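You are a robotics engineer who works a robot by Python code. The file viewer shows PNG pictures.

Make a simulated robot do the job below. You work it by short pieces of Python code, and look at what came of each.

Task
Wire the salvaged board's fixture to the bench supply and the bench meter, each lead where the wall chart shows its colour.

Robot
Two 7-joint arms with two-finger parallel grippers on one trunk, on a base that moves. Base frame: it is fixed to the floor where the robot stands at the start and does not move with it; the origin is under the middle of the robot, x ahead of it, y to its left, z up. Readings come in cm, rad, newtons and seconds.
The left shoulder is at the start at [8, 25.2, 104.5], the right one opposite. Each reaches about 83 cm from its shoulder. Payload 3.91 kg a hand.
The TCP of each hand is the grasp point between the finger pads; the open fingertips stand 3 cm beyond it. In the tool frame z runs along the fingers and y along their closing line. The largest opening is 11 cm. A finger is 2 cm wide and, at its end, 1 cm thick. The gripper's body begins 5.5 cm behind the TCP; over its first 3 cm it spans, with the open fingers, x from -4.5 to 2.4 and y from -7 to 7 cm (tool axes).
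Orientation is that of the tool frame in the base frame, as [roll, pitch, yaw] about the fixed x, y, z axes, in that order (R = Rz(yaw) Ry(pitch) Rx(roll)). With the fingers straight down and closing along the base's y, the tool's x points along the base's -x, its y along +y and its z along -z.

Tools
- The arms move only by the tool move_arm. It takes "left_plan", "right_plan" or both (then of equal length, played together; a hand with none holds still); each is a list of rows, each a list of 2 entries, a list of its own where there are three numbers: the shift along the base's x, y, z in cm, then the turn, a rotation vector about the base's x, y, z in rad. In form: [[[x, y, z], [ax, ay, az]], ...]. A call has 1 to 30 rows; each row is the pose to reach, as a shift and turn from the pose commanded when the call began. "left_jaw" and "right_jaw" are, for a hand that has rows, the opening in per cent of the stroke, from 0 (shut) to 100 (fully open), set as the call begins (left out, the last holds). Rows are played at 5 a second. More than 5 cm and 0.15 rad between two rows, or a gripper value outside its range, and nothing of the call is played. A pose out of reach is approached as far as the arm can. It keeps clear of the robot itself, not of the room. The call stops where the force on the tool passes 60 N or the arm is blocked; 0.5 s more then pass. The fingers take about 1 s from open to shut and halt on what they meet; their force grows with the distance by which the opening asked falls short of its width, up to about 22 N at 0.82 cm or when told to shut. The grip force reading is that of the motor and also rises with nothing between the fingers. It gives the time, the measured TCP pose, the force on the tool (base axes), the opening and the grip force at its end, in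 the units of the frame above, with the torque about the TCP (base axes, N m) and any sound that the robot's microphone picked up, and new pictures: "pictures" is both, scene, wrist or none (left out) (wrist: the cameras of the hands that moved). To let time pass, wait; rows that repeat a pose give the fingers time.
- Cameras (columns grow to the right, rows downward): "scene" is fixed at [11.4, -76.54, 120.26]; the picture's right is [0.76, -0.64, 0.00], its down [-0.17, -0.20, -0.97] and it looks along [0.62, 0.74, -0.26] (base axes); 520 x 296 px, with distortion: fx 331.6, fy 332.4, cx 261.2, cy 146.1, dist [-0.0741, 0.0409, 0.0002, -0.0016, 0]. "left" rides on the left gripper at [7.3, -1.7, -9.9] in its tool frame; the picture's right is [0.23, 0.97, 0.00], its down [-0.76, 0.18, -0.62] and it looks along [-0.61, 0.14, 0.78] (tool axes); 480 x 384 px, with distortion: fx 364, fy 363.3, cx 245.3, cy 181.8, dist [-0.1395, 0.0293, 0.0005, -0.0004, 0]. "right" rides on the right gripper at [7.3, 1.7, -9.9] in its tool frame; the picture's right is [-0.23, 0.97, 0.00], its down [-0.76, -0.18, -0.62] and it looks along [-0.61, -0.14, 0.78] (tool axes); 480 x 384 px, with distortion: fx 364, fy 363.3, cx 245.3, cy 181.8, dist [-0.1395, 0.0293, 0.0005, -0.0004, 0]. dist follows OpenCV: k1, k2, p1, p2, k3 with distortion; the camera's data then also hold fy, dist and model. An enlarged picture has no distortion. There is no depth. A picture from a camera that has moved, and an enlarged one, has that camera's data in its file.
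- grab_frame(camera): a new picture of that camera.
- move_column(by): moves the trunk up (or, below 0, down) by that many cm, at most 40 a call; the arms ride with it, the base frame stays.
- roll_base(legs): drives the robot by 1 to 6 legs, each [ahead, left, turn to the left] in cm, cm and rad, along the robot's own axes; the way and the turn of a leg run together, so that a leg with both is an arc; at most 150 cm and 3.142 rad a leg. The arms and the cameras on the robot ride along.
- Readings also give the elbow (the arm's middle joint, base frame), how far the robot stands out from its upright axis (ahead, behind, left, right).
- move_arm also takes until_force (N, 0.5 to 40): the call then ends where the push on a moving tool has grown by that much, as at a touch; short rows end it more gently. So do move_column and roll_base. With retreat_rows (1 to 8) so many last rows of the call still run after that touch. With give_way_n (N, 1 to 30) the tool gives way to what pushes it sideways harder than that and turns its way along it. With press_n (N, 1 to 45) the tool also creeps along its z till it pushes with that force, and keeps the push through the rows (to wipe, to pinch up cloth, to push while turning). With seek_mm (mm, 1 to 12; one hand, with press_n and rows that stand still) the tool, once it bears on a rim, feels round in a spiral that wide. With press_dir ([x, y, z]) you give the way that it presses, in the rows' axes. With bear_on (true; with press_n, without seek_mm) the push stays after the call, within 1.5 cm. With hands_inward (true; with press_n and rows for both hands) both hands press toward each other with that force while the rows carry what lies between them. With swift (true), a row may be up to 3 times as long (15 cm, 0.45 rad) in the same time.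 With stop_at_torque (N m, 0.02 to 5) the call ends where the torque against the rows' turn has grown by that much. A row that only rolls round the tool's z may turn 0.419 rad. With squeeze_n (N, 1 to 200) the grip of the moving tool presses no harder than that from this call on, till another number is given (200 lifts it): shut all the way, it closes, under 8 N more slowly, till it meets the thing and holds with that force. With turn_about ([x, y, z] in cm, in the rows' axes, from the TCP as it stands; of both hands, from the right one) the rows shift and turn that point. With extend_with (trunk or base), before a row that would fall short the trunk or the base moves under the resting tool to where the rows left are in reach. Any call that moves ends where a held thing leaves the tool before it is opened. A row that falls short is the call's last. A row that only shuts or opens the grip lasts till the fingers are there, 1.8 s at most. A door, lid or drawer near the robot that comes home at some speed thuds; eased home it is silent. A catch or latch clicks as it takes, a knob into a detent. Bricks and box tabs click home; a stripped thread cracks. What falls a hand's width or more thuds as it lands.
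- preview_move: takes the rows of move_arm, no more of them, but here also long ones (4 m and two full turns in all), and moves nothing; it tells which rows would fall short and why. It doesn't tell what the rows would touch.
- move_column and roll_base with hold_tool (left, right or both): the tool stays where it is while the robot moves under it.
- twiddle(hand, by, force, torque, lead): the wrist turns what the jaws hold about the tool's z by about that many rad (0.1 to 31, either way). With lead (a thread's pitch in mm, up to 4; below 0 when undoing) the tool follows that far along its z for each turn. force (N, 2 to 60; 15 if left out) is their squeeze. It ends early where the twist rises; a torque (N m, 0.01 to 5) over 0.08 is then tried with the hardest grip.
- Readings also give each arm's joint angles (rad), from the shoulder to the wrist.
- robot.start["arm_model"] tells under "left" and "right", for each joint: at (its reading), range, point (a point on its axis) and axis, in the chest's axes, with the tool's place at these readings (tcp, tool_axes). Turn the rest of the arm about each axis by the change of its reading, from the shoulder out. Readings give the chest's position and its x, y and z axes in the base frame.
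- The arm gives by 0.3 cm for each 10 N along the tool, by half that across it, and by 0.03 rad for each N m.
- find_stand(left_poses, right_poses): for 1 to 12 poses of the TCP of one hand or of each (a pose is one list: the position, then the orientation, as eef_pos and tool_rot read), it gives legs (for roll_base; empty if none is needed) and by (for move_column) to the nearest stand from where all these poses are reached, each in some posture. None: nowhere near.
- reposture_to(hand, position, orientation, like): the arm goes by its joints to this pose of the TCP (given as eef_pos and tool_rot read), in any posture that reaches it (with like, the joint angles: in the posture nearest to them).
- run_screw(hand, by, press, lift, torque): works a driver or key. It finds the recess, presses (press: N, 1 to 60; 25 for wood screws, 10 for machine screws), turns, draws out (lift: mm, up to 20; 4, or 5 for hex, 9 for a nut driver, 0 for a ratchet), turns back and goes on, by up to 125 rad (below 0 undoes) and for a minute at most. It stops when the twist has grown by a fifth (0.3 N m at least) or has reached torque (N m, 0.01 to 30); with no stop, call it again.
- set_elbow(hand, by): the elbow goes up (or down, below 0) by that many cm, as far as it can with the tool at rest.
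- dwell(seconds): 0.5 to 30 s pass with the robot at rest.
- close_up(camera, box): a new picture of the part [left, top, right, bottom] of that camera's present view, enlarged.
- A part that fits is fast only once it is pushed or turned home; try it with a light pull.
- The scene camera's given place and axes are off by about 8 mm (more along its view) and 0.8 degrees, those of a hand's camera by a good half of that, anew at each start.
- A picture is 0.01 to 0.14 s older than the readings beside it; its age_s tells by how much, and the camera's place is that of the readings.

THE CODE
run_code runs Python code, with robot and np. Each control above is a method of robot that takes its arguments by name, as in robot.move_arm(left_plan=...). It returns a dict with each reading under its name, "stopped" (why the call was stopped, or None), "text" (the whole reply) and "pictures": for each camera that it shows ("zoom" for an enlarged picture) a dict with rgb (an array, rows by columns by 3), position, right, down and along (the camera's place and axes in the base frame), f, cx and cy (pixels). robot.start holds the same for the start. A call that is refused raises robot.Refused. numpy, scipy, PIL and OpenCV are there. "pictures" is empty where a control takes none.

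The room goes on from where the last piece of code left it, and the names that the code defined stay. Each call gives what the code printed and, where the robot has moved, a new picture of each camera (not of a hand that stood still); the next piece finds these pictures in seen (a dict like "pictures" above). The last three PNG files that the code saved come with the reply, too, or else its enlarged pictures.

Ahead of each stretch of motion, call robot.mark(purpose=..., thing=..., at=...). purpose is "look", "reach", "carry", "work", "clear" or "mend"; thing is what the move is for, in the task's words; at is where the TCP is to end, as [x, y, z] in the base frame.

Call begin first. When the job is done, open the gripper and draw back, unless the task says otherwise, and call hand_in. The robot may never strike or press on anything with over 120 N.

Request:
begin()

```text
The code runs in /workdir/runs/start0.
time_s: 0.0
left_eef_pos: [51.77, 8.95, 112.57]
left_tool_rot: [-3.141, 0.0, -3.141]
left_force: [0.1, 0.4, -0.2]
left_moment: [0.0, 0.0, 0.01]
left_grip_width: 11.02
left_gripper_force: 0.0
left_joint angles: [2.546, 0.312, -1.312, 1.333, -1.264, 2.011, -2.0]
left_elbow: [37.85, 33.0, 117.49]
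right_eef_pos: [35.52, -24.58, 114.96]
right_tool_rot: [3.141, -0.001, -3.14]
right_force: [-0.3, 0.0, 0.3]
right_moment: [0.01, -0.02, 0.03]
right_grip_width: 11.0
right_gripper_force: 0.0
right_joint angles: [0.398, 2.37, 0.836, 1.976, -0.639, 1.649, -2.269]
right_elbow: [14.56, -46.78, 128.98]
trunk travel left (down, up): [-30.7, 20.8]
robot x, y, heading: [-0.42, -0.14, 0.006]
stands out: [56.7, 31.5, 40.2, 54.7]
chest position: [6.4, -0.04, 105.65]
chest axes: [[0.8362, 0.0, -0.5484], [0.0, 1.0, 0.0], [0.5484, 0.0, 0.8362]]
at 0 s; pictures: scene, right, left
```

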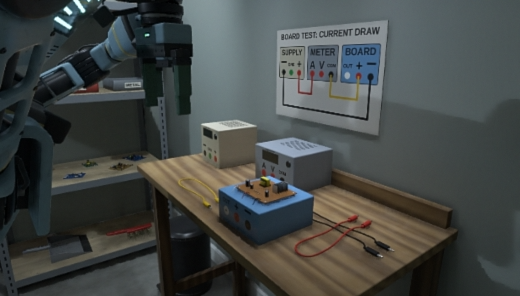

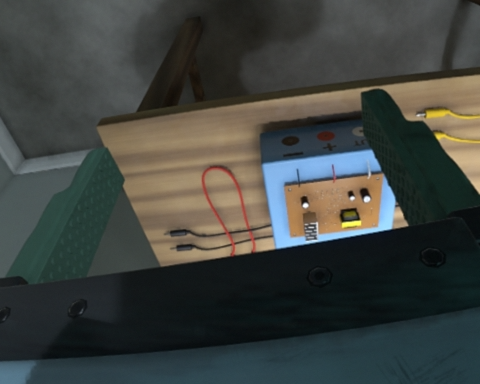

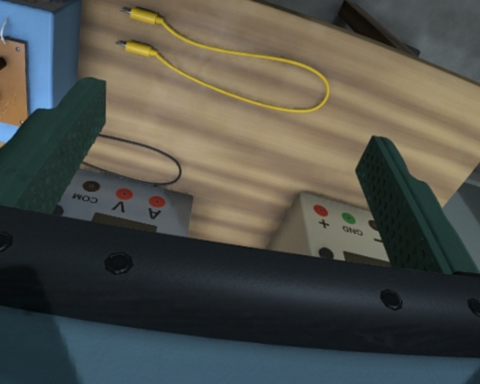

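```python
from PIL import Image
import cv2, json
print(robot.start.keys())
for k,v in robot.start['pictures'].items():
    print(k,{a:(b if a!='rgb' else b.shape) for a,b in v.items()})
print(robot.start['arm_model'])
def zoom(cam,box,name):
    r=robot.close_up(camera=cam,box=box)
    p=r['pictures']['zoom']
    Image.fromarray(p['rgb']).save(name)
    print(name,{a:(b if a!='rgb' else b.shape) for a,b in p.items()})
    return p
z1=zoom('scene',[265,10,400,145],'a.png')
z2=zoom('scene',[170,105,340,255],'b.png')
z3=zoom('scene',[280,190,410,280],'c.png')
```

```text
dict_keys(['stopped', 'text', 'time_s', 'left_eef_pos', 'left_tool_rot', 'left_force', 'left_moment', 'left_grip_width', 'left_gripper_force', 'left_joint angles', 'left_elbow', 'right_eef_pos', 'right_tool_rot', 'right_force', 'right_moment', 'right_grip_width', 'right_gripper_force', 'right_joint angles', 'right_elbow', 'trunk travel left (down, up)', 'robot x, y, heading', 'stands out', 'chest position', 'chest axes', 'pictures', 'arm_model'])
scene {'position': array([ 11.4 , -76.54, 120.26]), 'right': array([ 0.7648, -0.6442,  0.    ]), 'down': array([-0.1651, -0.196 , -0.9666]), 'along': array([ 0.6227,  0.7393, -0.2563]), 'f': 331.6, 'cx': 261.2, 'cy': 146.1, 'fy': 332.4, 'dist': array([-0.0741,  0.0409,  0.0002, -0.0016,  0.    ]), 'model': 'radial', 'age_s': 0.045, 'rgb': (296, 520, 3)}
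right {'position': array([ 28.12, -23.01, 124.8 ]), 'right': array([ 2.271e-01,  9.739e-01, -8.000e-04]), 'down': array([ 0.7616, -0.1771,  0.6234]), 'along': array([ 0.607 , -0.1422, -0.782 ]), 'f': 364.0, 'cx': 245.3, 'cy': 181.8, 'fy': 363.3, 'dist': array([-0.1395,  0.0293,  0.0005, -0.0004,  0.    ]), 'model': 'radial', 'age_s': 0.016, 'rgb': (384, 480, 3)}
left {'position': array([ 44.38,   7.43, 122.55]), 'right': array([-2.265e-01,  9.740e-01, -4.000e-04]), 'down': array([0.761 , 0.1772, 0.624 ]), 'along': array([ 0.6079,  0.141 , -0.7813]), 'f': 364.0, 'cx': 245.3, 'cy': 181.8, 'fy': 363.3, 'dist': array([-0.1395,  0.0293,  0.0005, -0.0004,  0.    ]), 'model': 'radial', 'age_s': 0.053, 'rgb': (384, 480, 3)}
{'left': {'at': [2.54626, 0.31206, -1.31319, 1.33413, -1.26327, 2.00992, -1.99997], 'range': [[-1.15192, 2.96706], [-0.40143, 2.56563], [-2.56563, 2.56563], [0.03491, 2.51327], [-2.86234, 2.86234], [-2.00713, 2.00713], [-3.00197, 3.00197]], 'point': [[2.0, 18.2, 0.0], [2.0, 25.2, 0.0], [7.33, 28.27, 7.87], [19.63, 32.66, 27.39], [22.02, 26.11, 34.94], [23.73, 8.92, 46.69], [26.75, 8.92, 42.1]], 'axis': [[0.0, -1.0, 0.0], [-0.8279, 0.0, 0.5608], [-0.5337, -0.307, -0.788], [0.8445, -0.2424, -0.4776], [-0.082, 0.8227, -0.5625], [0.7601, 0.4167, 0.4987], [-0.5486, 0.0002, 0.8361]], 'slides': [False, False, False, False, False, False, False], 'tcp': [34.16, 8.92, 30.81], 'tool_axes': [[-0.8361, -0.0007, -0.5486], [-0.0004, 1.0, -0.0005], [0.5486, -0.0002, -0.8361]]}, 'right': {'at': [0.39811, 2.36928, 0.83654, 1.97641, -0.63914, 1.64899, -2.26858], 'range': [[-1.15192, 2.96706], [-0.40143, 2.56563], [-2.56563, 2.56563], [0.03491, 2.51327], [-2.86234, 2.86234], [-2.00713, 2.00713], [-3.00197, 3.00197]], 'point': [[2.0, -18.2, 0.0], [2.0, -25.2, 0.0], [-0.77, -32.17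, 6.59], [-5.99, -46.83, 24.19], [-1.42, -40.61, 30.98], [8.87, -24.65, 39.69], [11.89, -24.65, 35.09]], 'axis': [[0.0, -1.0, 0.0], [-0.9218, 0.0, -0.3877], [-0.2777, -0.6977, 0.6603], [-0.8655, 0.48, 0.1431], [0.4926, 0.7639, 0.4169], [-0.6405, 0.6425, -0.4206], [0.5488, -0.0001, -0.8359]], 'slides': [False, False, False, False, False, False, False], 'tcp': [19.29, -24.65, 23.8], 'tool_axes': [[-0.8359, -0.0001, -0.5488], [0.0, 1.0, -0.0001], [0.5488, -0.0001, -0.8359]]}}
a.png {'position': array([ 11.4 , -76.54, 120.26]), 'right': array([ 0.7648, -0.6442,  0.    ]), 'down': array([-0.1651, -0.196 , -0.9666]), 'along': array([ 0.6227,  0.7393, -0.2563]), 'f': 710.3, 'cx': 103.5, 'cy': 297.6, 'age_s': 0.045, 'rgb': (295, 520, 3)}
b.png {'position': array([ 11.4 , -76.54, 120.26]), 'right': array([ 0.7648, -0.6442,  0.    ]), 'down': array([-0.1651, -0.196 , -0.9666]), 'along': array([ 0.6227,  0.7393, -0.2563]), 'f': 647.4, 'cx': 271.9, 'cy': 80.5, 'age_s': 0.045, 'rgb': (295, 520, 3)}
c.png {'position': array([ 11.4 , -76.54, 120.26]), 'right': array([ 0.7648, -0.6442,  0.    ]), 'down': array([-0.1651, -0.196 , -0.9666]), 'along': array([ 0.6227,  0.7393, -0.2563]), 'f': 1054.0, 'cx': -12.6, 'cy': -139.5, 'age_s': 0.045, 'rgb': (295, 520, 3)}
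at 0 s; pictures: a.png, b.png, c.png
```

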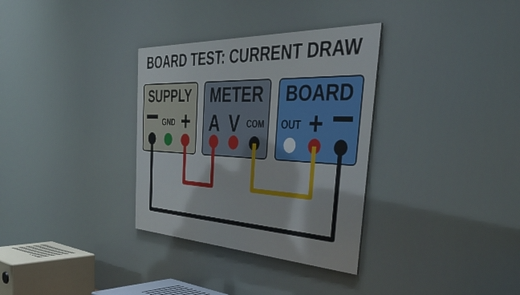

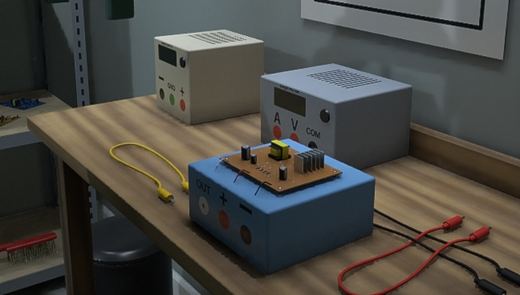

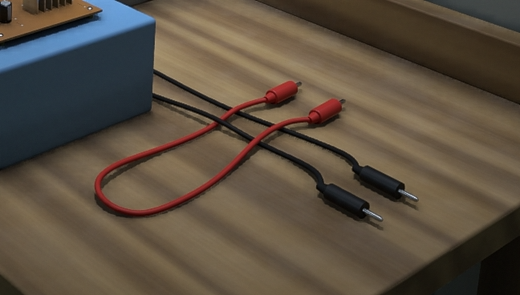

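```python
def zoom(cam,box,name=None,scale=2):
    r=robot.close_up(camera=cam,box=box)
    p=r['pictures']['zoom']
    if name:
        im=Image.fromarray(p['rgb'])
        im=im.resize((im.width*scale,im.height*scale),Image.LANCZOS)
        im.save(name)
    return p
S0=robot.start['pictures']
zl1=zoom('left',[50,150,200,270],'a.png')
zl2=zoom('left',[265,170,405,282],'b.png')
zl3=zoom('left',[100,0,200,80],'c.png')
```

```text
at 0 s; pictures: a.png, b.png, c.png
```

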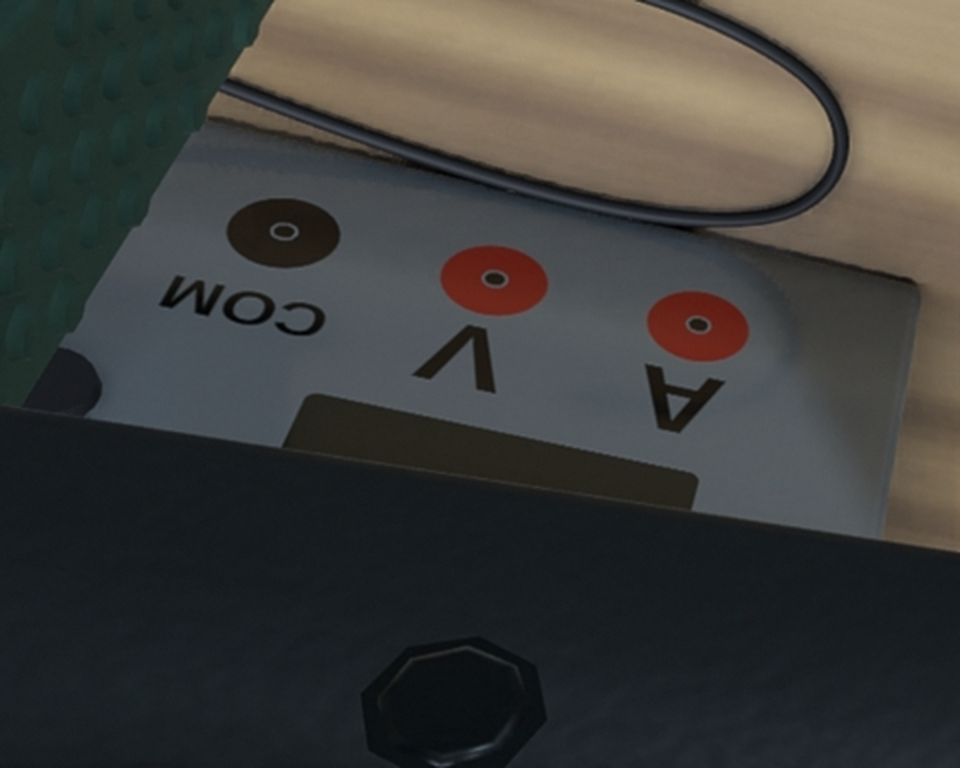

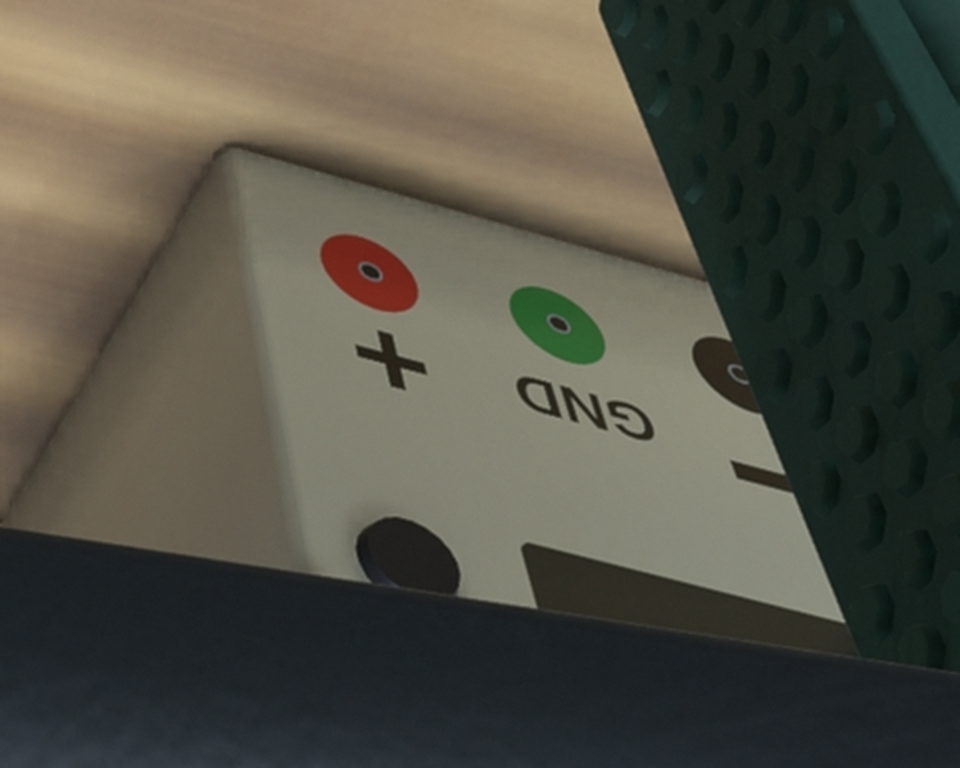

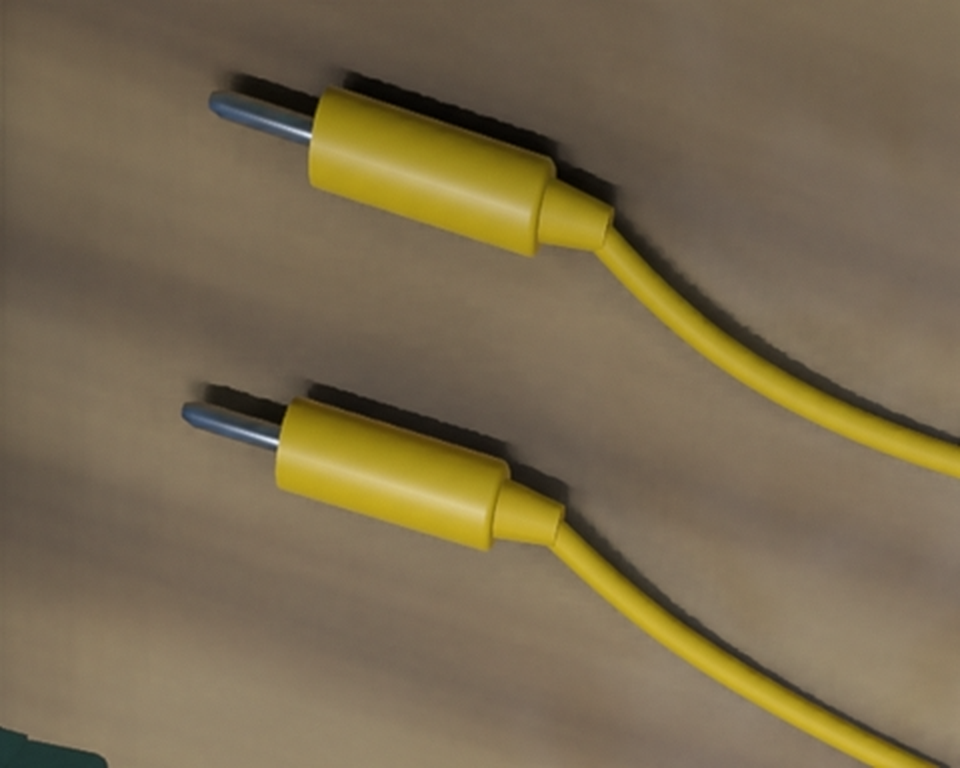

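```python
zr1=zoom('right',[250,100,400,220],'a.png')
zr2=zoom('right',[150,155,280,259],'b.png')
zr3=zoom('right',[390,90,480,162],'c.png')
```

```text
at 0 s; pictures: a.png, b.png, c.png
```

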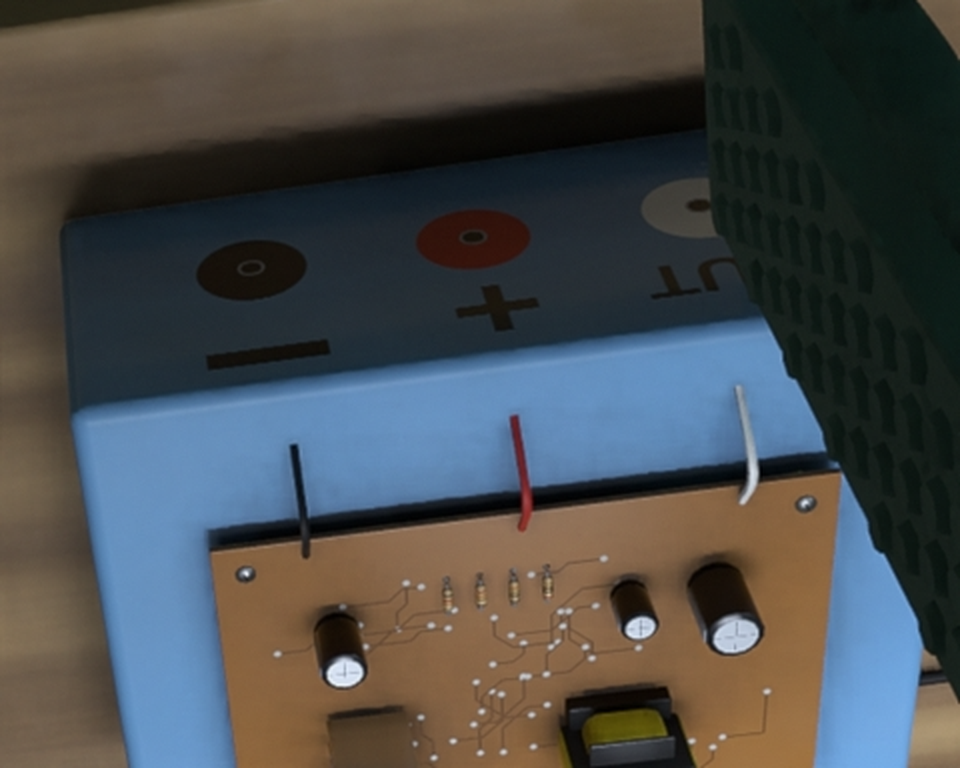

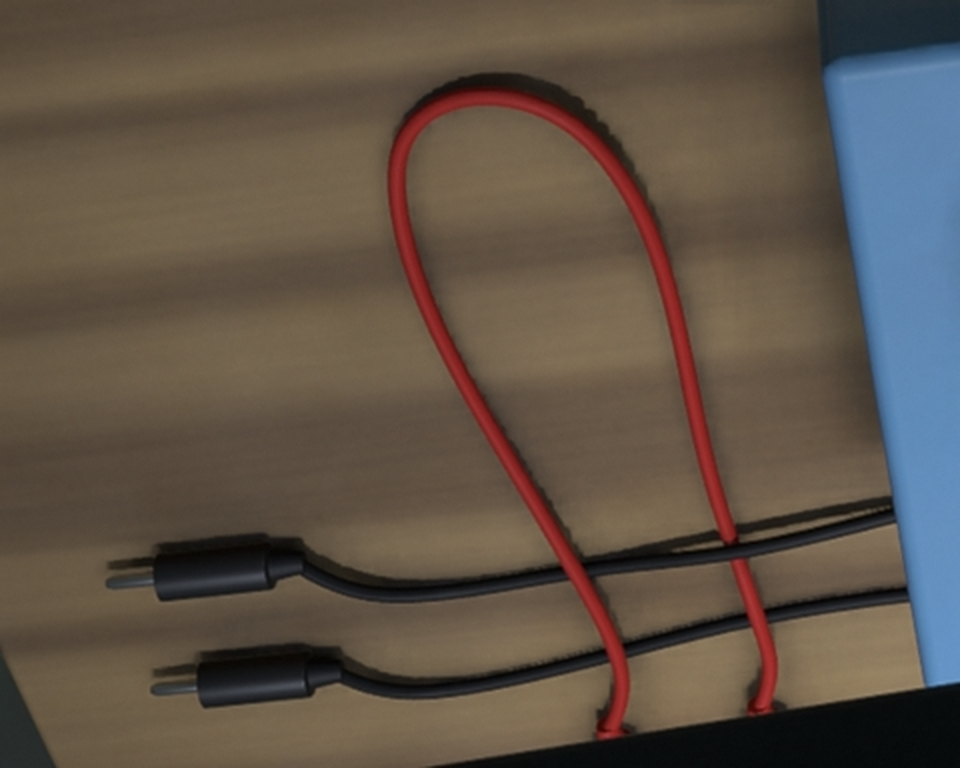

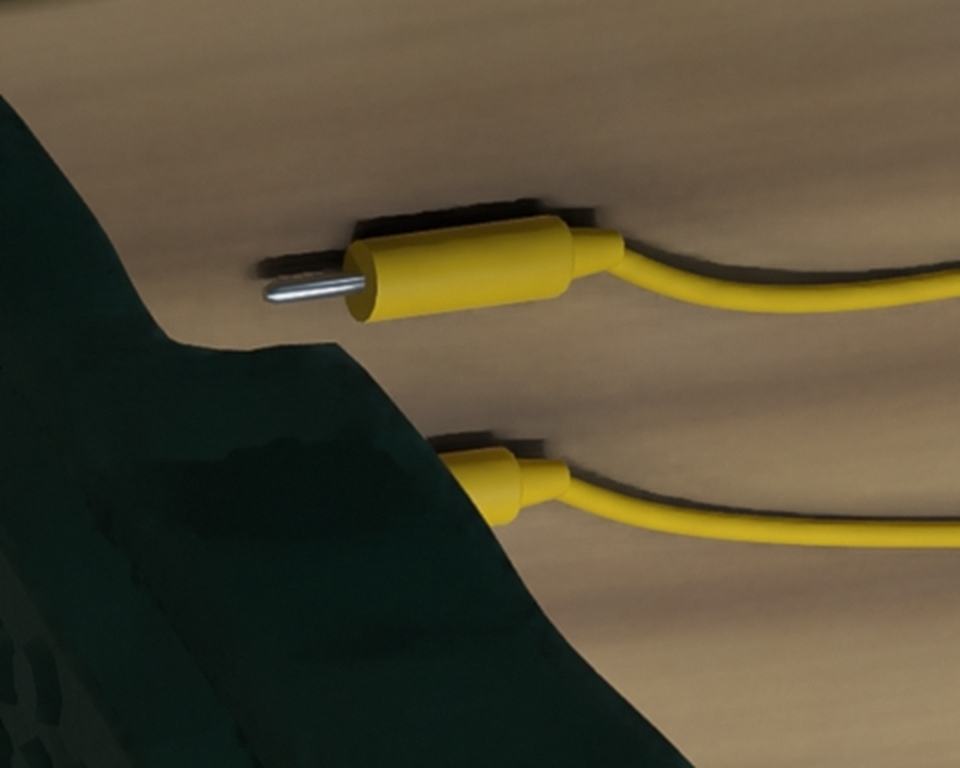

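```python
zs1=zoom('scene',[185,118,275,170],'a.png')
zs2=zoom('scene',[245,135,345,192],'b.png')
zs3=zoom('scene',[195,180,320,251],'c.png')
```

```text
at 0 s; pictures: a.png, b.png, c.png
```

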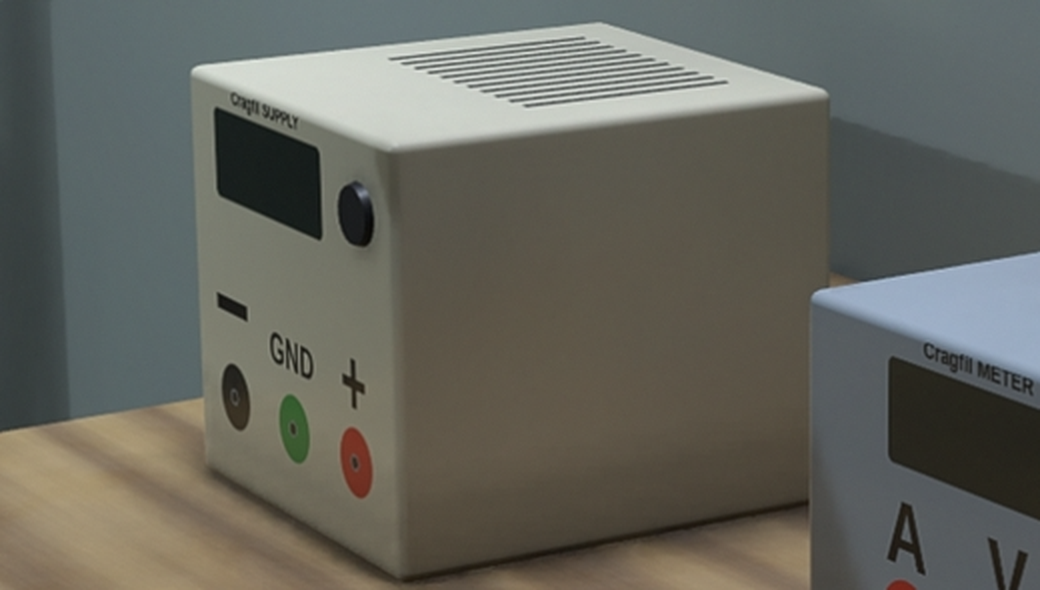

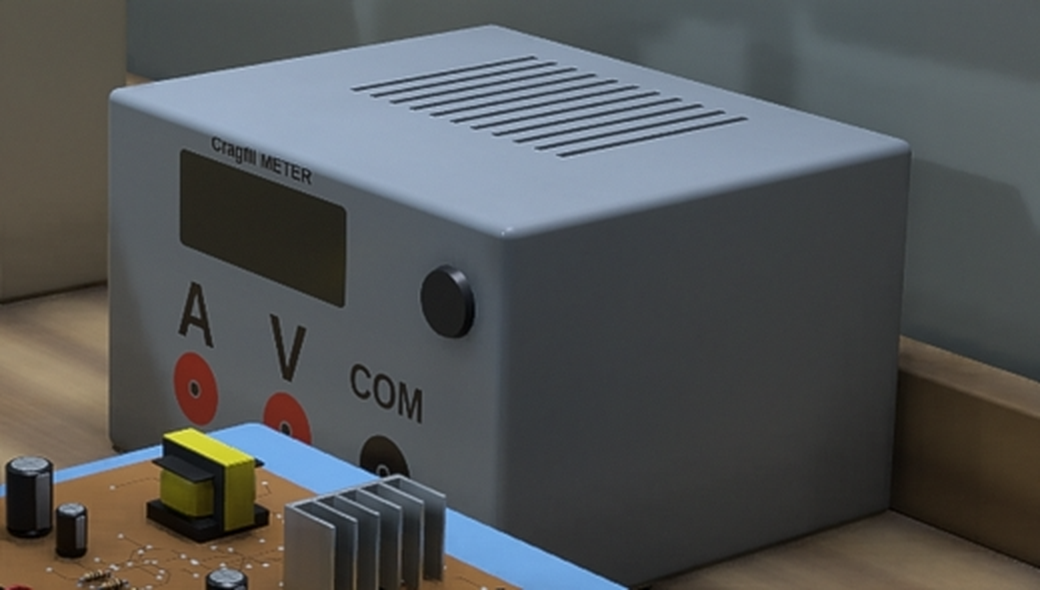

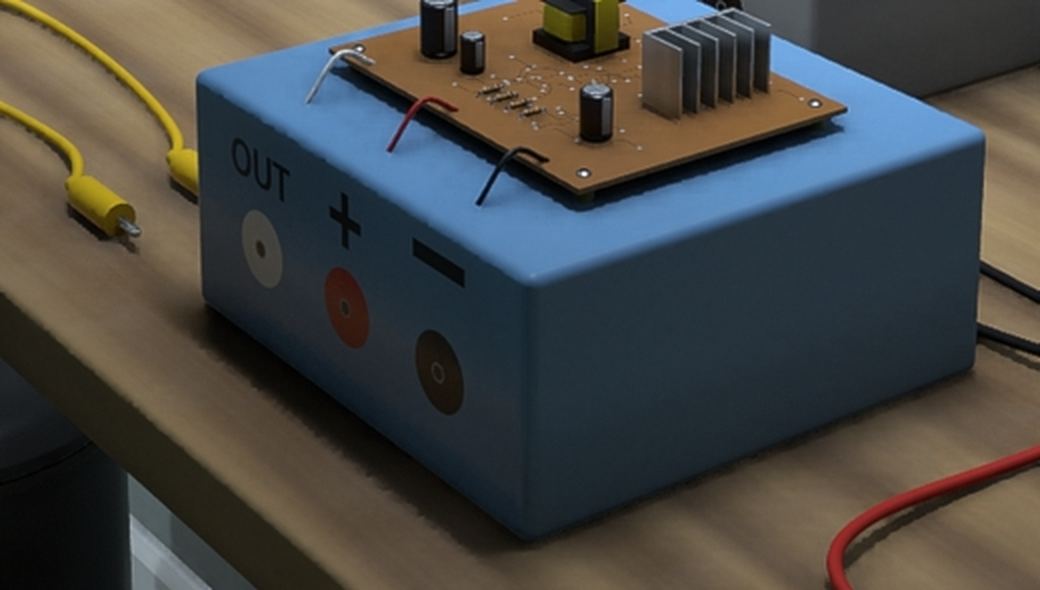

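```python
np.set_printoptions(precision=2,suppress=True,linewidth=160)
from scipy.spatial.transform import Rotation as Rot
def ray(p,u,v,s=2):
    # u,v in displayed (scaled by s) pixel coordinates
    u=(u+0.5)/s-0.5; v=(v+0.5)/s-0.5
    fy=p.get('fy',p['f'])
    if 'dist' in p:
        K=np.array([[p['f'],0,p['cx']],[0,fy,p['cy']],[0,0,1]])
        x,y=cv2.undistortPoints(np.array([[[u,v]]],float),K,np.array(p['dist']))[0,0]
    else:
        x=(u-p['cx'])/p['f']; y=(v-p['cy'])/fy
    d=p['along']+x*p['right']+y*p['down']
    return np.array(p['position'],float),d/np.linalg.norm(d)
def tri(*rays):
    A=np.zeros((3,3));b=np.zeros(3)
    for o,d in rays:
        M=np.eye(3)-np.outer(d,d);A+=M;b+=M@o
    X=np.linalg.solve(A,b)
    return X,[round(float(np.linalg.norm(np.cross(X-o,d))),2) for o,d in rays]
def onz(r,z):
    o,d=r; return o+d*(z-o[2])/d[2]
print('S+',tri(ray(zl2,370,271),ray(zs1,355,463)))
print('SG',tri(ray(zl2,558,323),ray(zs1,293,429)))
print('S-',tri(ray(zl2,739,374),ray(zs1,235,397)))
print('Sbr',tri(ray(zl2,226,145),ray(zs1,400,581)))
print('MA',tri(ray(zl1,698,324),ray(zs2,194,389)))
print('MV',tri(ray(zl1,494,279),ray(zs2,285,430)))
print('MC',tri(ray(zl1,284,231),ray(zs2,383,473)))
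print('B-',tri(ray(zr1,250,267),ray(zs3,437,372)))
print('B+',tri(ray(zr1,472,237),ray(zs3,345,307)))
print('BO',tri(ray(zr1,698,205),ray(zs3,260,249)))
print('Y1tip',tri(ray(zr3,263,294),ray(zs3,138,233),ray(zl3,209,99)),tri(ray(zr3,263,294),ray(zl3,209,99)))
print('Y1end',tri(ray(zr3,622,251),ray(zl3,608,228)))
print('Y2end',tri(ray(zr3,568,479),ray(zl3,559,526)))
print('K1tip',tri(ray(zr2,106,583),ray(z3,382,219,1)))
print('K2tip',tri(ray(zr2,151,690),ray(z3,417,199,1)))
print('Bbr',tri(ray(zr1,62,224),ray(zs3,528,541)))
print('Btr',tri(ray(zr1,76,415),ray(zs3,530,280)))
```

```text
S+ (array([76.23, 26.43, 83.83]), [0.79, 0.79])
SG (array([76.71, 31.06, 83.87]), [0.82, 0.82])
S- (array([77.22, 35.7 , 83.91]), [0.85, 0.85])
Sbr (array([76.02, 23.49, 80.51]), [0.85, 0.85])
MA (array([80.15,  3.1 , 83.67]), [0.66, 0.66])
MV (array([79.86, -1.61, 83.64]), [0.65, 0.65])
MC (array([79.57, -6.32, 83.62]), [0.6, 0.6])
B- (array([ 53.32, -22.86,  84.2 ]), [0.74, 0.74])
B+ (array([ 53.57, -18.27,  84.29]), [0.76, 0.76])
BO (array([ 53.78, -13.7 ,  84.35]), [0.79, 0.79])
Y1tip (array([55.74, -4.33, 80.53]), [0.93, 1.15, 0.57]) (array([56.81, -4.57, 79.28]), [0.19, 0.19])
Y1end (array([57.19,  0.54, 79.39]), [0.21, 0.21])
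Y2end (array([61.2 ,  0.23, 79.37]), [0.16, 0.16])
K1tip (array([ 69.74, -47.34,  80.89]), [0.55, 0.55])
K2tip (array([ 73.58, -47.63,  80.91]), [0.55, 0.55])
Bbr (array([ 53.36, -26.78,  80.83]), [0.79, 0.79])
Btr (array([ 53.32, -26.74,  88.41]), [0.66, 0.66])
at 0 s; pictures: none, as the robot has not moved
```

```python
zs4=zoom('scene',[125,145,245,213],'a.png')
zs5=zoom('scene',[330,205,400,245],'b.png')
zs6=zoom('scene',[290,190,475,295],'c.png')
```

```text
at 0 s; pictures: a.png, b.png, c.png
```

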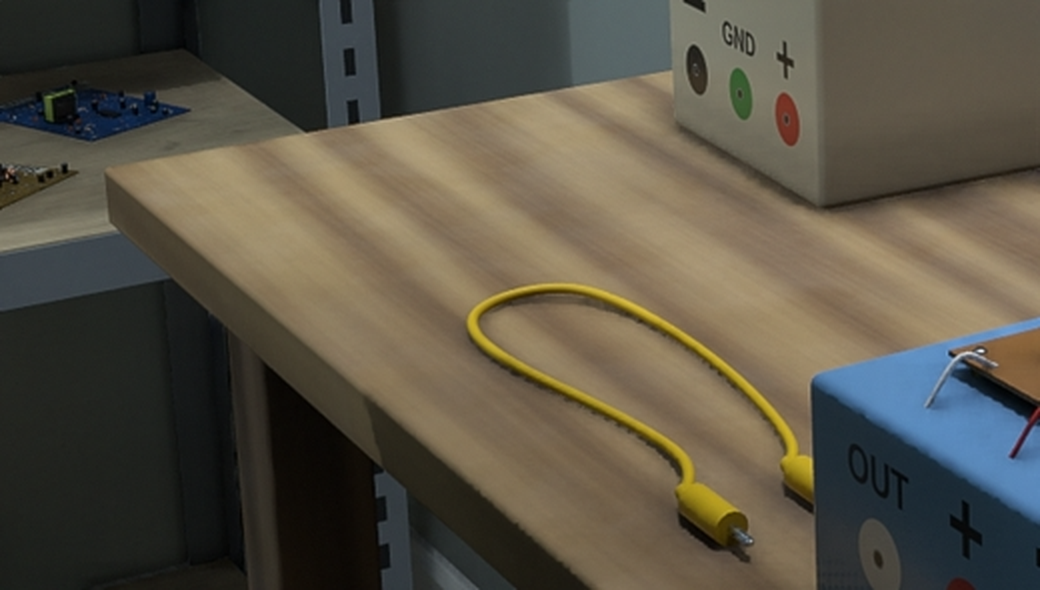

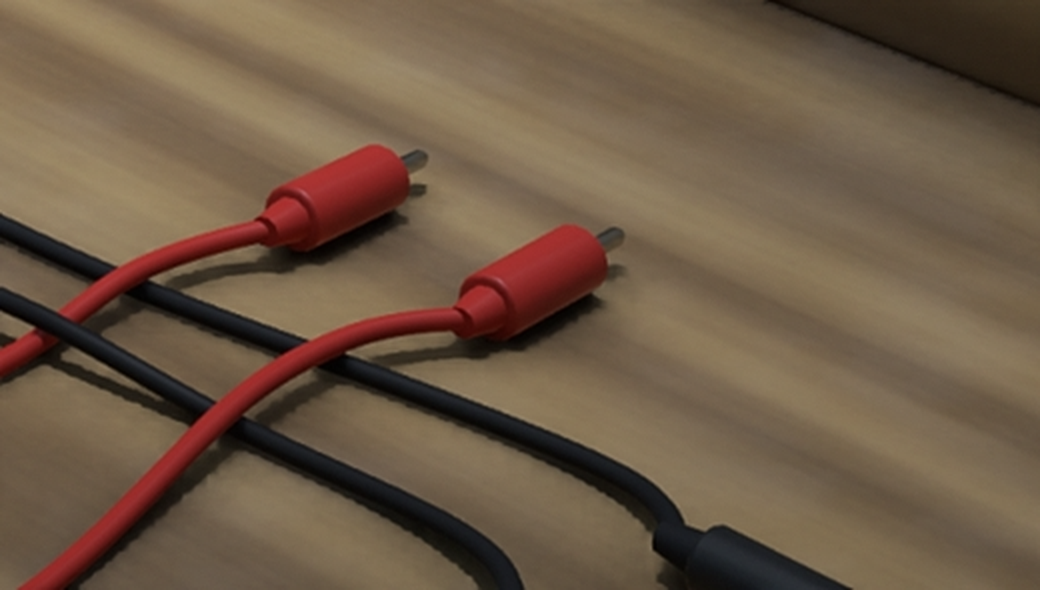

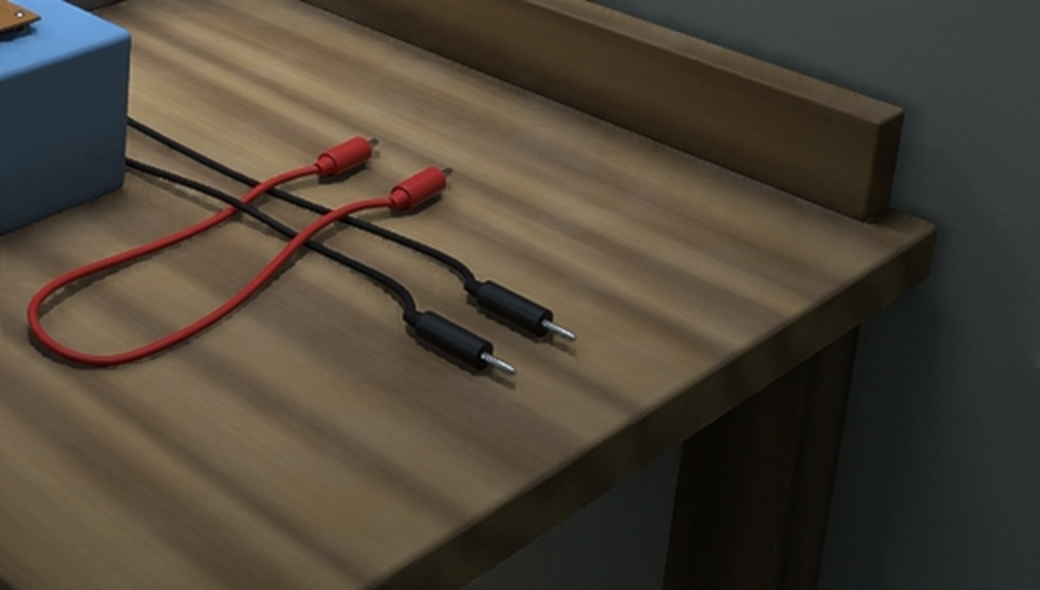

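```python
zlF=zoom('left',[0,0,480,384],'a.png')
zrF=zoom('right',[0,0,480,384],'b.png')
zs7=zoom('scene',[40,0,260,125],'c.png')
```

```text
at 0 s; pictures: a.png, b.png, c.png
```

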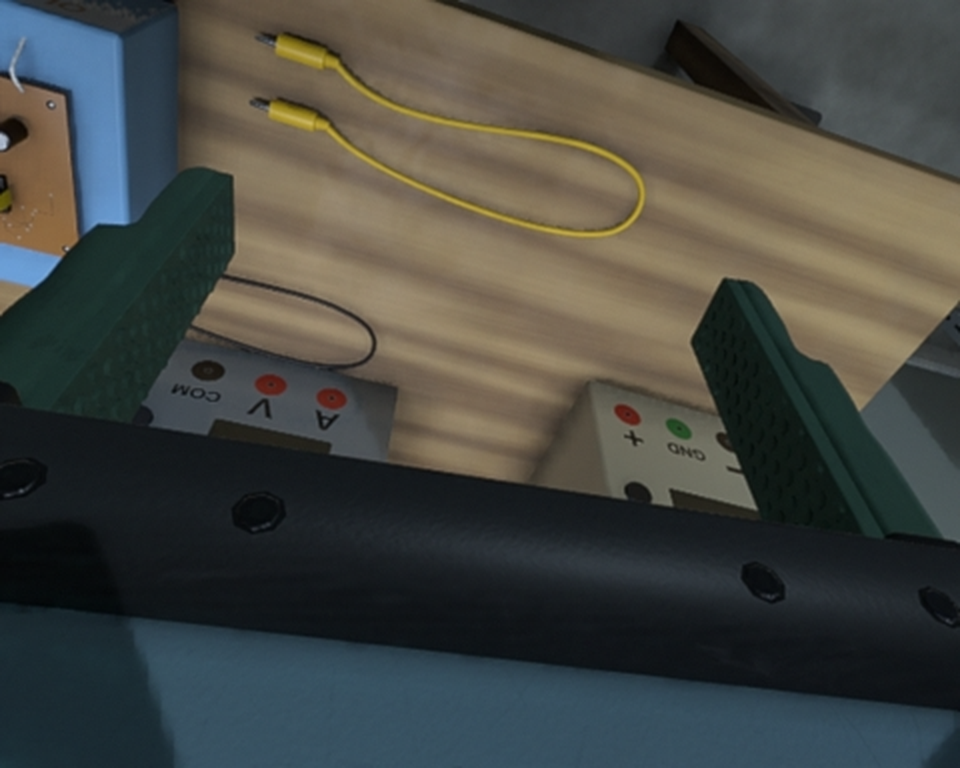

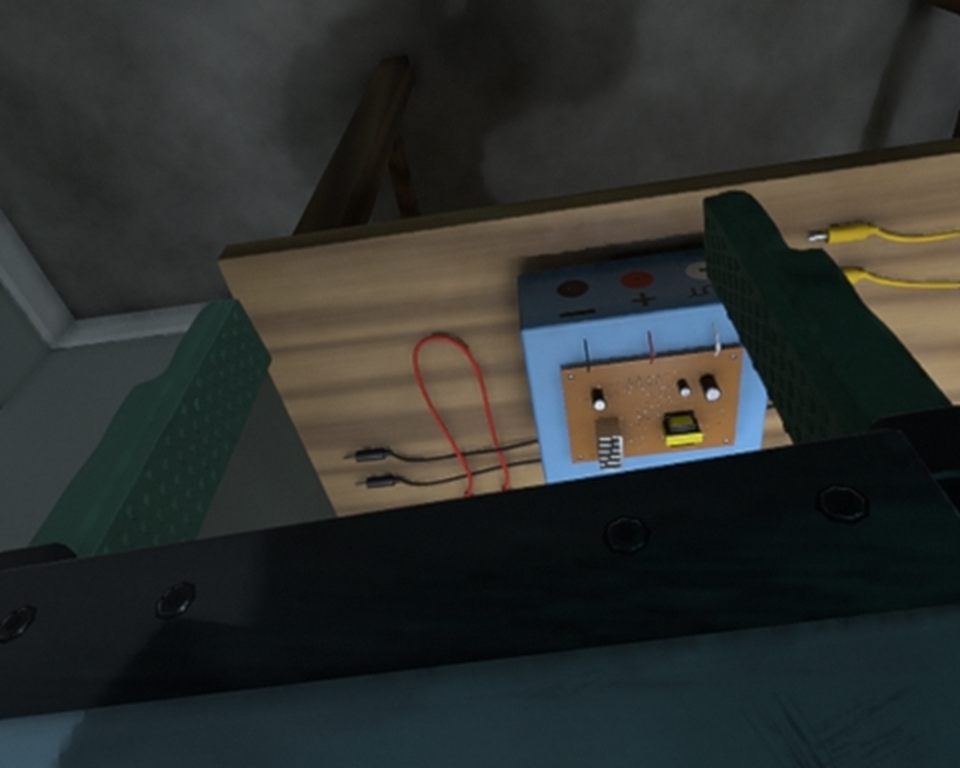

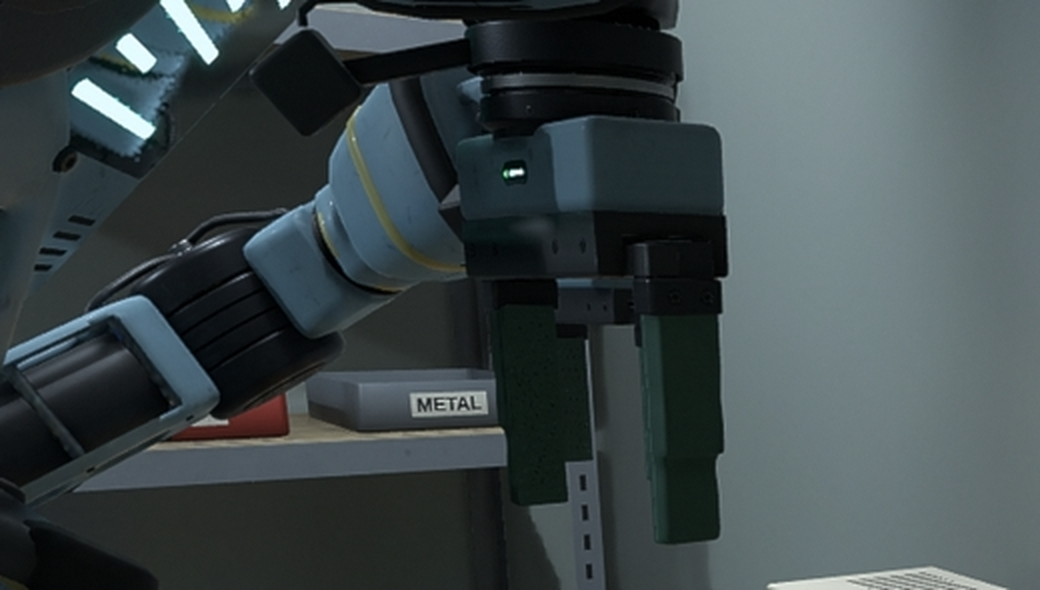

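```python
def mosaic(ps,name,scale=1,cols=2):
    ims=[p['rgb'] if isinstance(p,dict) else p for p in ps]
    h=max(i.shape[0] for i in ims);w=max(i.shape[1] for i in ims)
    rows=(len(ims)+cols-1)//cols
    M=np.zeros((rows*h,cols*w,3),np.uint8)
    for k,i in enumerate(ims):
        M[(k//cols)*h:(k//cols)*h+i.shape[0],(k%cols)*w:(k%cols)*w+i.shape[1]]=i
    im=Image.fromarray(M)
    if scale!=1: im=im.resize((im.width*scale,im.height*scale),Image.LANCZOS)
    im.save(name)
def bright(p,g=0.55):
    a=p['rgb'] if isinstance(p,dict) else p
    return (255*(a/255.)**g).astype(np.uint8)
fl1=zoom('left',[50,65,140,137]);fl2=zoom('left',[335,120,425,192])
fr1=zoom('right',[65,130,155,202]);fr2=zoom('right',[335,75,425,147])
mosaic([bright(x) for x in (fl1,fl2,fr1,fr2)],'a.png')
fs=zoom('scene',[125,75,210,123]); mosaic([bright(fs)],'b.png',2,1)
def proj(p,X):
    d=np.array(X)-p['position']
    z=d@p['along']
    return np.array([p['cx']+p['f']*(d@p['right'])/z,p['cy']+p.get('fy',p['f'])*(d@p['down'])/z])
def toolpose(r,h):
    return np.array(r[h+'_eef_pos'],float),Rot.from_euler('xyz',r[h+'_tool_rot']).as_matrix()
for h,ps in (('left',(fl1,fl2)),('right',(fr1,fr2))):
    P,R=toolpose(robot.start,h)
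    for p,sy in zip(ps,(-1,1)):
        print(h,sy,[proj(p,P+R@np.array([sx,sy*5.5,3])) for sx in (1,-1)])
print([2*proj(fs,P+R@np.array([sx,sy,3])) for sx in (1,-1) for sy in (5.5,-6.5)])
```

```text
left -1 [array([301.46,  87.71]), array([304.89, 311.42])]
left 1 [array([199.9 ,  85.43]), array([100.87, 273.11])]
right -1 [array([275.13,  46.38]), array([376.23, 234.78])]
right 1 [array([261.71,  42.05]), array([258.8 , 270.62])]
[array([349.91, 389.32]), array([734.41, 492.25]), array([477.95, 377.45]), array([875.18, 475.83])]
at 0 s; pictures: a.png, b.png
```

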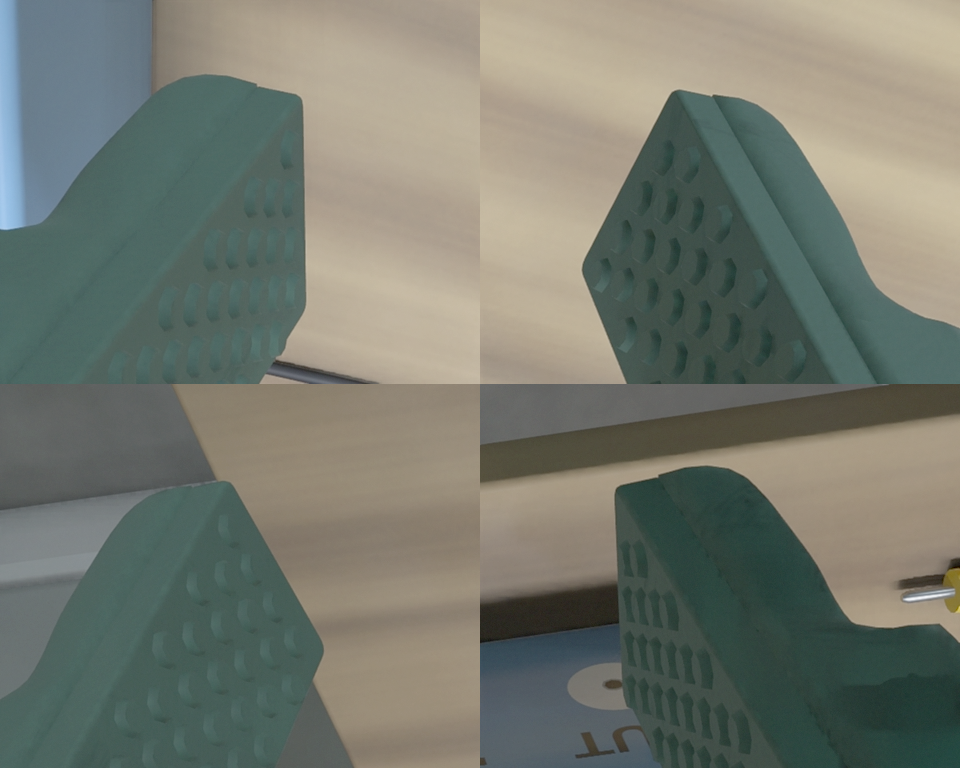

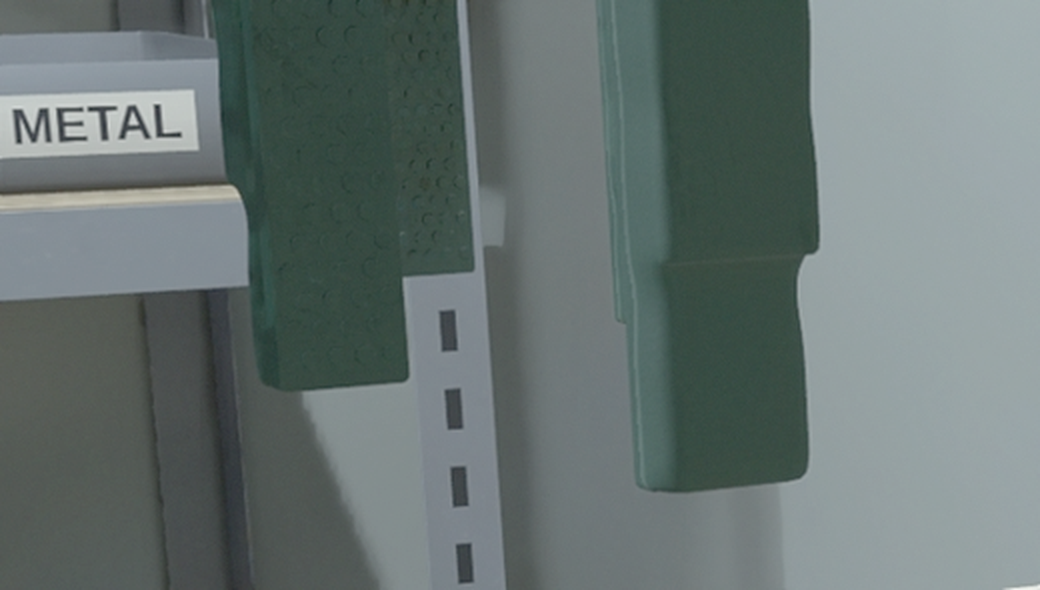

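```python
from scipy.optimize import least_squares
OBS=[]   # (cam, position, Rcam, x, y, name, sigma_rad, key of the view)
KNOWN={}
def camR(p): 
    M=np.stack([p['right'],p['down'],p['along']],1); U,_,Vt=np.linalg.svd(M); return U@Vt
def ob(cam,p,name,u,v,s=2,sig=0.0006):
    u=(u+0.5)/s-0.5; v=(v+0.5)/s-0.5
    OBS.append((cam,np.array(p['position'],float),camR(p),(u-p['cx'])/p['f'],(v-p['cy'])/p['f'],name,sig))
for n,a,b in [('S+',(370,271),(355,463)),('SG',(558,323),(293,429)),('S-',(739,374),(235,397))]:
    ob('left',zl2,n,*a);ob('scene',zs1,n,*b)
for n,a,b in [('MA',(698,324),(194,389)),('MV',(494,279),(285,430)),('MC',(284,231),(383,473))]:
    ob('left',zl1,n,*a);ob('scene',zs2,n,*b)
for n,a,b in [('B-',(250,267),(437,372)),('B+',(472,237),(345,307)),('BO',(698,205),(260,249)),('sc1',(245,574),(584,174)),('sc2',(806,503),(358,47)),('cap1',(344,672),(596,90))]:
    ob('right',zr1,n,*a);ob('scene',zs3,n,*b)
ob('left',zlF,'sc2',51,104,sig=0.0015)
ob('right',zr3,'Y1t',264,294);ob('scene',zs3,'Y1t',137,233,sig=0.001);ob('left',zl3,'Y1t',211,99)
ob('right',zr3,'Y1e',620,251,sig=0.0015);ob('left',zl3,'Y1e',608,228,sig=0.0015)
ob('right',zr3,'Y2e',566,479,sig=0.0015);ob('left',zl3,'Y2e',559,526,sig=0.0015)
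ob('left',zl3,'Y2t',183,411)
ob('right',zr2,'K1t',107,583);ob('scene',zs6,'K1t',514,371,sig=0.001)
ob('right',zr2,'K2t',152,690);ob('scene',zs6,'K2t',575,338,sig=0.001)
ob('right',zrF,'Tc',220,261,sig=0.002)
ob('scene',zs5,'R1t',425,155);ob('scene',zs5,'R2t',622,233)
for h,ps,uv in (('left',(fl1,fl2),[[(302,95),(306,305)],[(197,88),(101,268)]]),('right',(fr1,fr2),[[(229,95),(325,268)],[(135,101),(143,322)]])):
    P,R=toolpose(robot.start,h)
    for p,sy,q in zip(ps,(-1,1),uv):
        for sx,w in zip((1,-1),q):
            n=f'f{h}{sy}{sx}';KNOWN[n]=P+R@np.array([sx*0.95,sy*5.5,3]);ob(h,p,n,*w,s=1,sig=0.002)
ob('scene',fs,'fright11',277,392,sig=0.001);ob('scene',fs,'fright1-1',410,381,sig=0.001)
ob('scene',fs,'fleft1-1',475,271,sig=0.001)
CAMS=['scene','left','right']
CAL={c:np.zeros(6) for c in CAMS}; PT={}
FLAT=[['Y1t','Y1e','Y2t','Y2e','K1t','K2t','R1t','R2t'],['S+','SG','S-'],['MA','MV','MC'],['B-','B+','BO'],['sc1','sc2']]
def solve(verbose=True):
    names=sorted({o[5] for o in OBS if o[5] not in KNOWN})
    for n in names:
        if n not in PT:
            o=[o for o in OBS if o[5]==n][0]; PT[n]=onz((o[1],o[2]@np.array([o[3],o[4],1])),82)
    x0=np.concatenate([CAL[c] for c in CAMS]+[PT[n] for n in names])
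    idx={n:18+3*i for i,n in enumerate(names)}
    def res(x):
        r=[]
        Rc={c:Rot.from_rotvec(x[6*i+3:6*i+6]).as_matrix() for i,c in enumerate(CAMS)}
        for cam,pos,R,u,v,n,sig in OBS:
            i=CAMS.index(cam)
            X=KNOWN[n] if n in KNOWN else x[idx[n]:idx[n]+3]
            d=Rc[cam].T@(R.T@(X-pos)-x[6*i:6*i+3])
            r+=[(d[0]/d[2]-u)/sig,(d[1]/d[2]-v)/sig]
        for i,c in enumerate(CAMS):
            k=1 if c=='scene' else 0.55
            r+=list(x[6*i:6*i+3]/(0.7*k))+list(x[6*i+3:6*i+6]/(0.012*k))
        for g in FLAT:
            z=np.array([x[idx[n]+2] for n in g if n in idx]); r+=list((z-z.mean())/0.03)
        return np.array(r)
    s=least_squares(res,x0,loss='soft_l1')
    cov=np.linalg.pinv(s.jac.T@s.jac); sd=np.sqrt(np.diag(cov))
    for i,c in enumerate(CAMS):
        CAL[c]=s.x[6*i:6*i+6]
        if verbose: print(c,CAL[c][:3],np.degrees(CAL[c][3:]),'+-',sd[6*i:6*i+3],np.degrees(sd[6*i+3:6*i+6]))
    for n in names:
        PT[n]=s.x[idx[n]:idx[n]+3]
        if verbose: print(n,PT[n],sd[idx[n]:idx[n]+3])
    r=res(s.x)
    for k,o in enumerate(OBS):
        if np.hypot(*r[2*k:2*k+2])>2.5: print('big',o[0],o[5],r[2*k:2*k+2])
solve()
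def fix(cam,p):
    q=dict(p);R=camR(p);q['position']=np.array(p['position'])+R@CAL[cam][:3]
    R2=R@Rot.from_rotvec(CAL[cam][3:]).as_matrix()
    q['right'],q['down'],q['along']=R2.T
    return q
```

```text
scene [ 0.22 -0.17  0.71] [ 0.05  0.57 -0.22] +- [0.22 0.15 0.48] [0.14 0.13 0.16]
left [ 0.05  0.1  -0.03] [ 0.35 -0.15  0.02] +- [0.09 0.08 0.04] [0.29 0.28 0.11]
right [ 0.73 -0.29 -0.74] [-0.02 -0.13  0.21] +- [0.06 0.07 0.04] [0.19 0.18 0.12]
B+ [ 54.74 -17.53  83.52] [0.18 0.1  0.22]
B- [ 54.38 -22.29  83.52] [0.18 0.11 0.22]
BO [ 55.05 -12.78  83.52] [0.18 0.1  0.22]
K1t [ 70.57 -47.36  80.6 ] [0.32 0.26 0.26]
K2t [ 74.53 -47.71  80.59] [0.35 0.27 0.26]
MA [80.99  2.72 83.43] [0.34 0.17 0.26]
MC [80.27 -6.8  83.44] [0.33 0.15 0.26]
MV [80.65 -2.05 83.43] [0.34 0.16 0.26]
R1t [ 83.28 -33.03  80.6 ] [0.45 0.21 0.26]
R2t [ 83.35 -37.    80.6 ] [0.45 0.22 0.26]
S+ [77.33 26.41 83.39] [0.37 0.36 0.31]
S- [78.45 35.86 83.39] [0.4  0.48 0.31]
SG [77.87 31.13 83.39] [0.39 0.41 0.31]
Tc [ 107.4  -128.29  -53.87] [0.75 0.66 0.44]
Y1e [56.47  0.76 80.6 ] [0.19 0.14 0.26]
Y1t [56.06 -4.19 80.59] [0.19 0.12 0.26]
Y2e [60.38  0.44 80.6 ] [0.21 0.14 0.26]
Y2t [59.99 -4.52 80.6 ] [0.21 0.13 0.26]
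cap1 [ 60.48 -21.91  90.14] [0.2  0.1  0.19]
sc1 [ 58.59 -23.57  88.68] [0.19 0.1  0.19]
sc2 [ 59.36 -12.02  88.69] [0.18 0.1  0.19]
big right fright1-1 [ 0.11 -3.42]
at 0 s; pictures: none, as the robot has not moved
```

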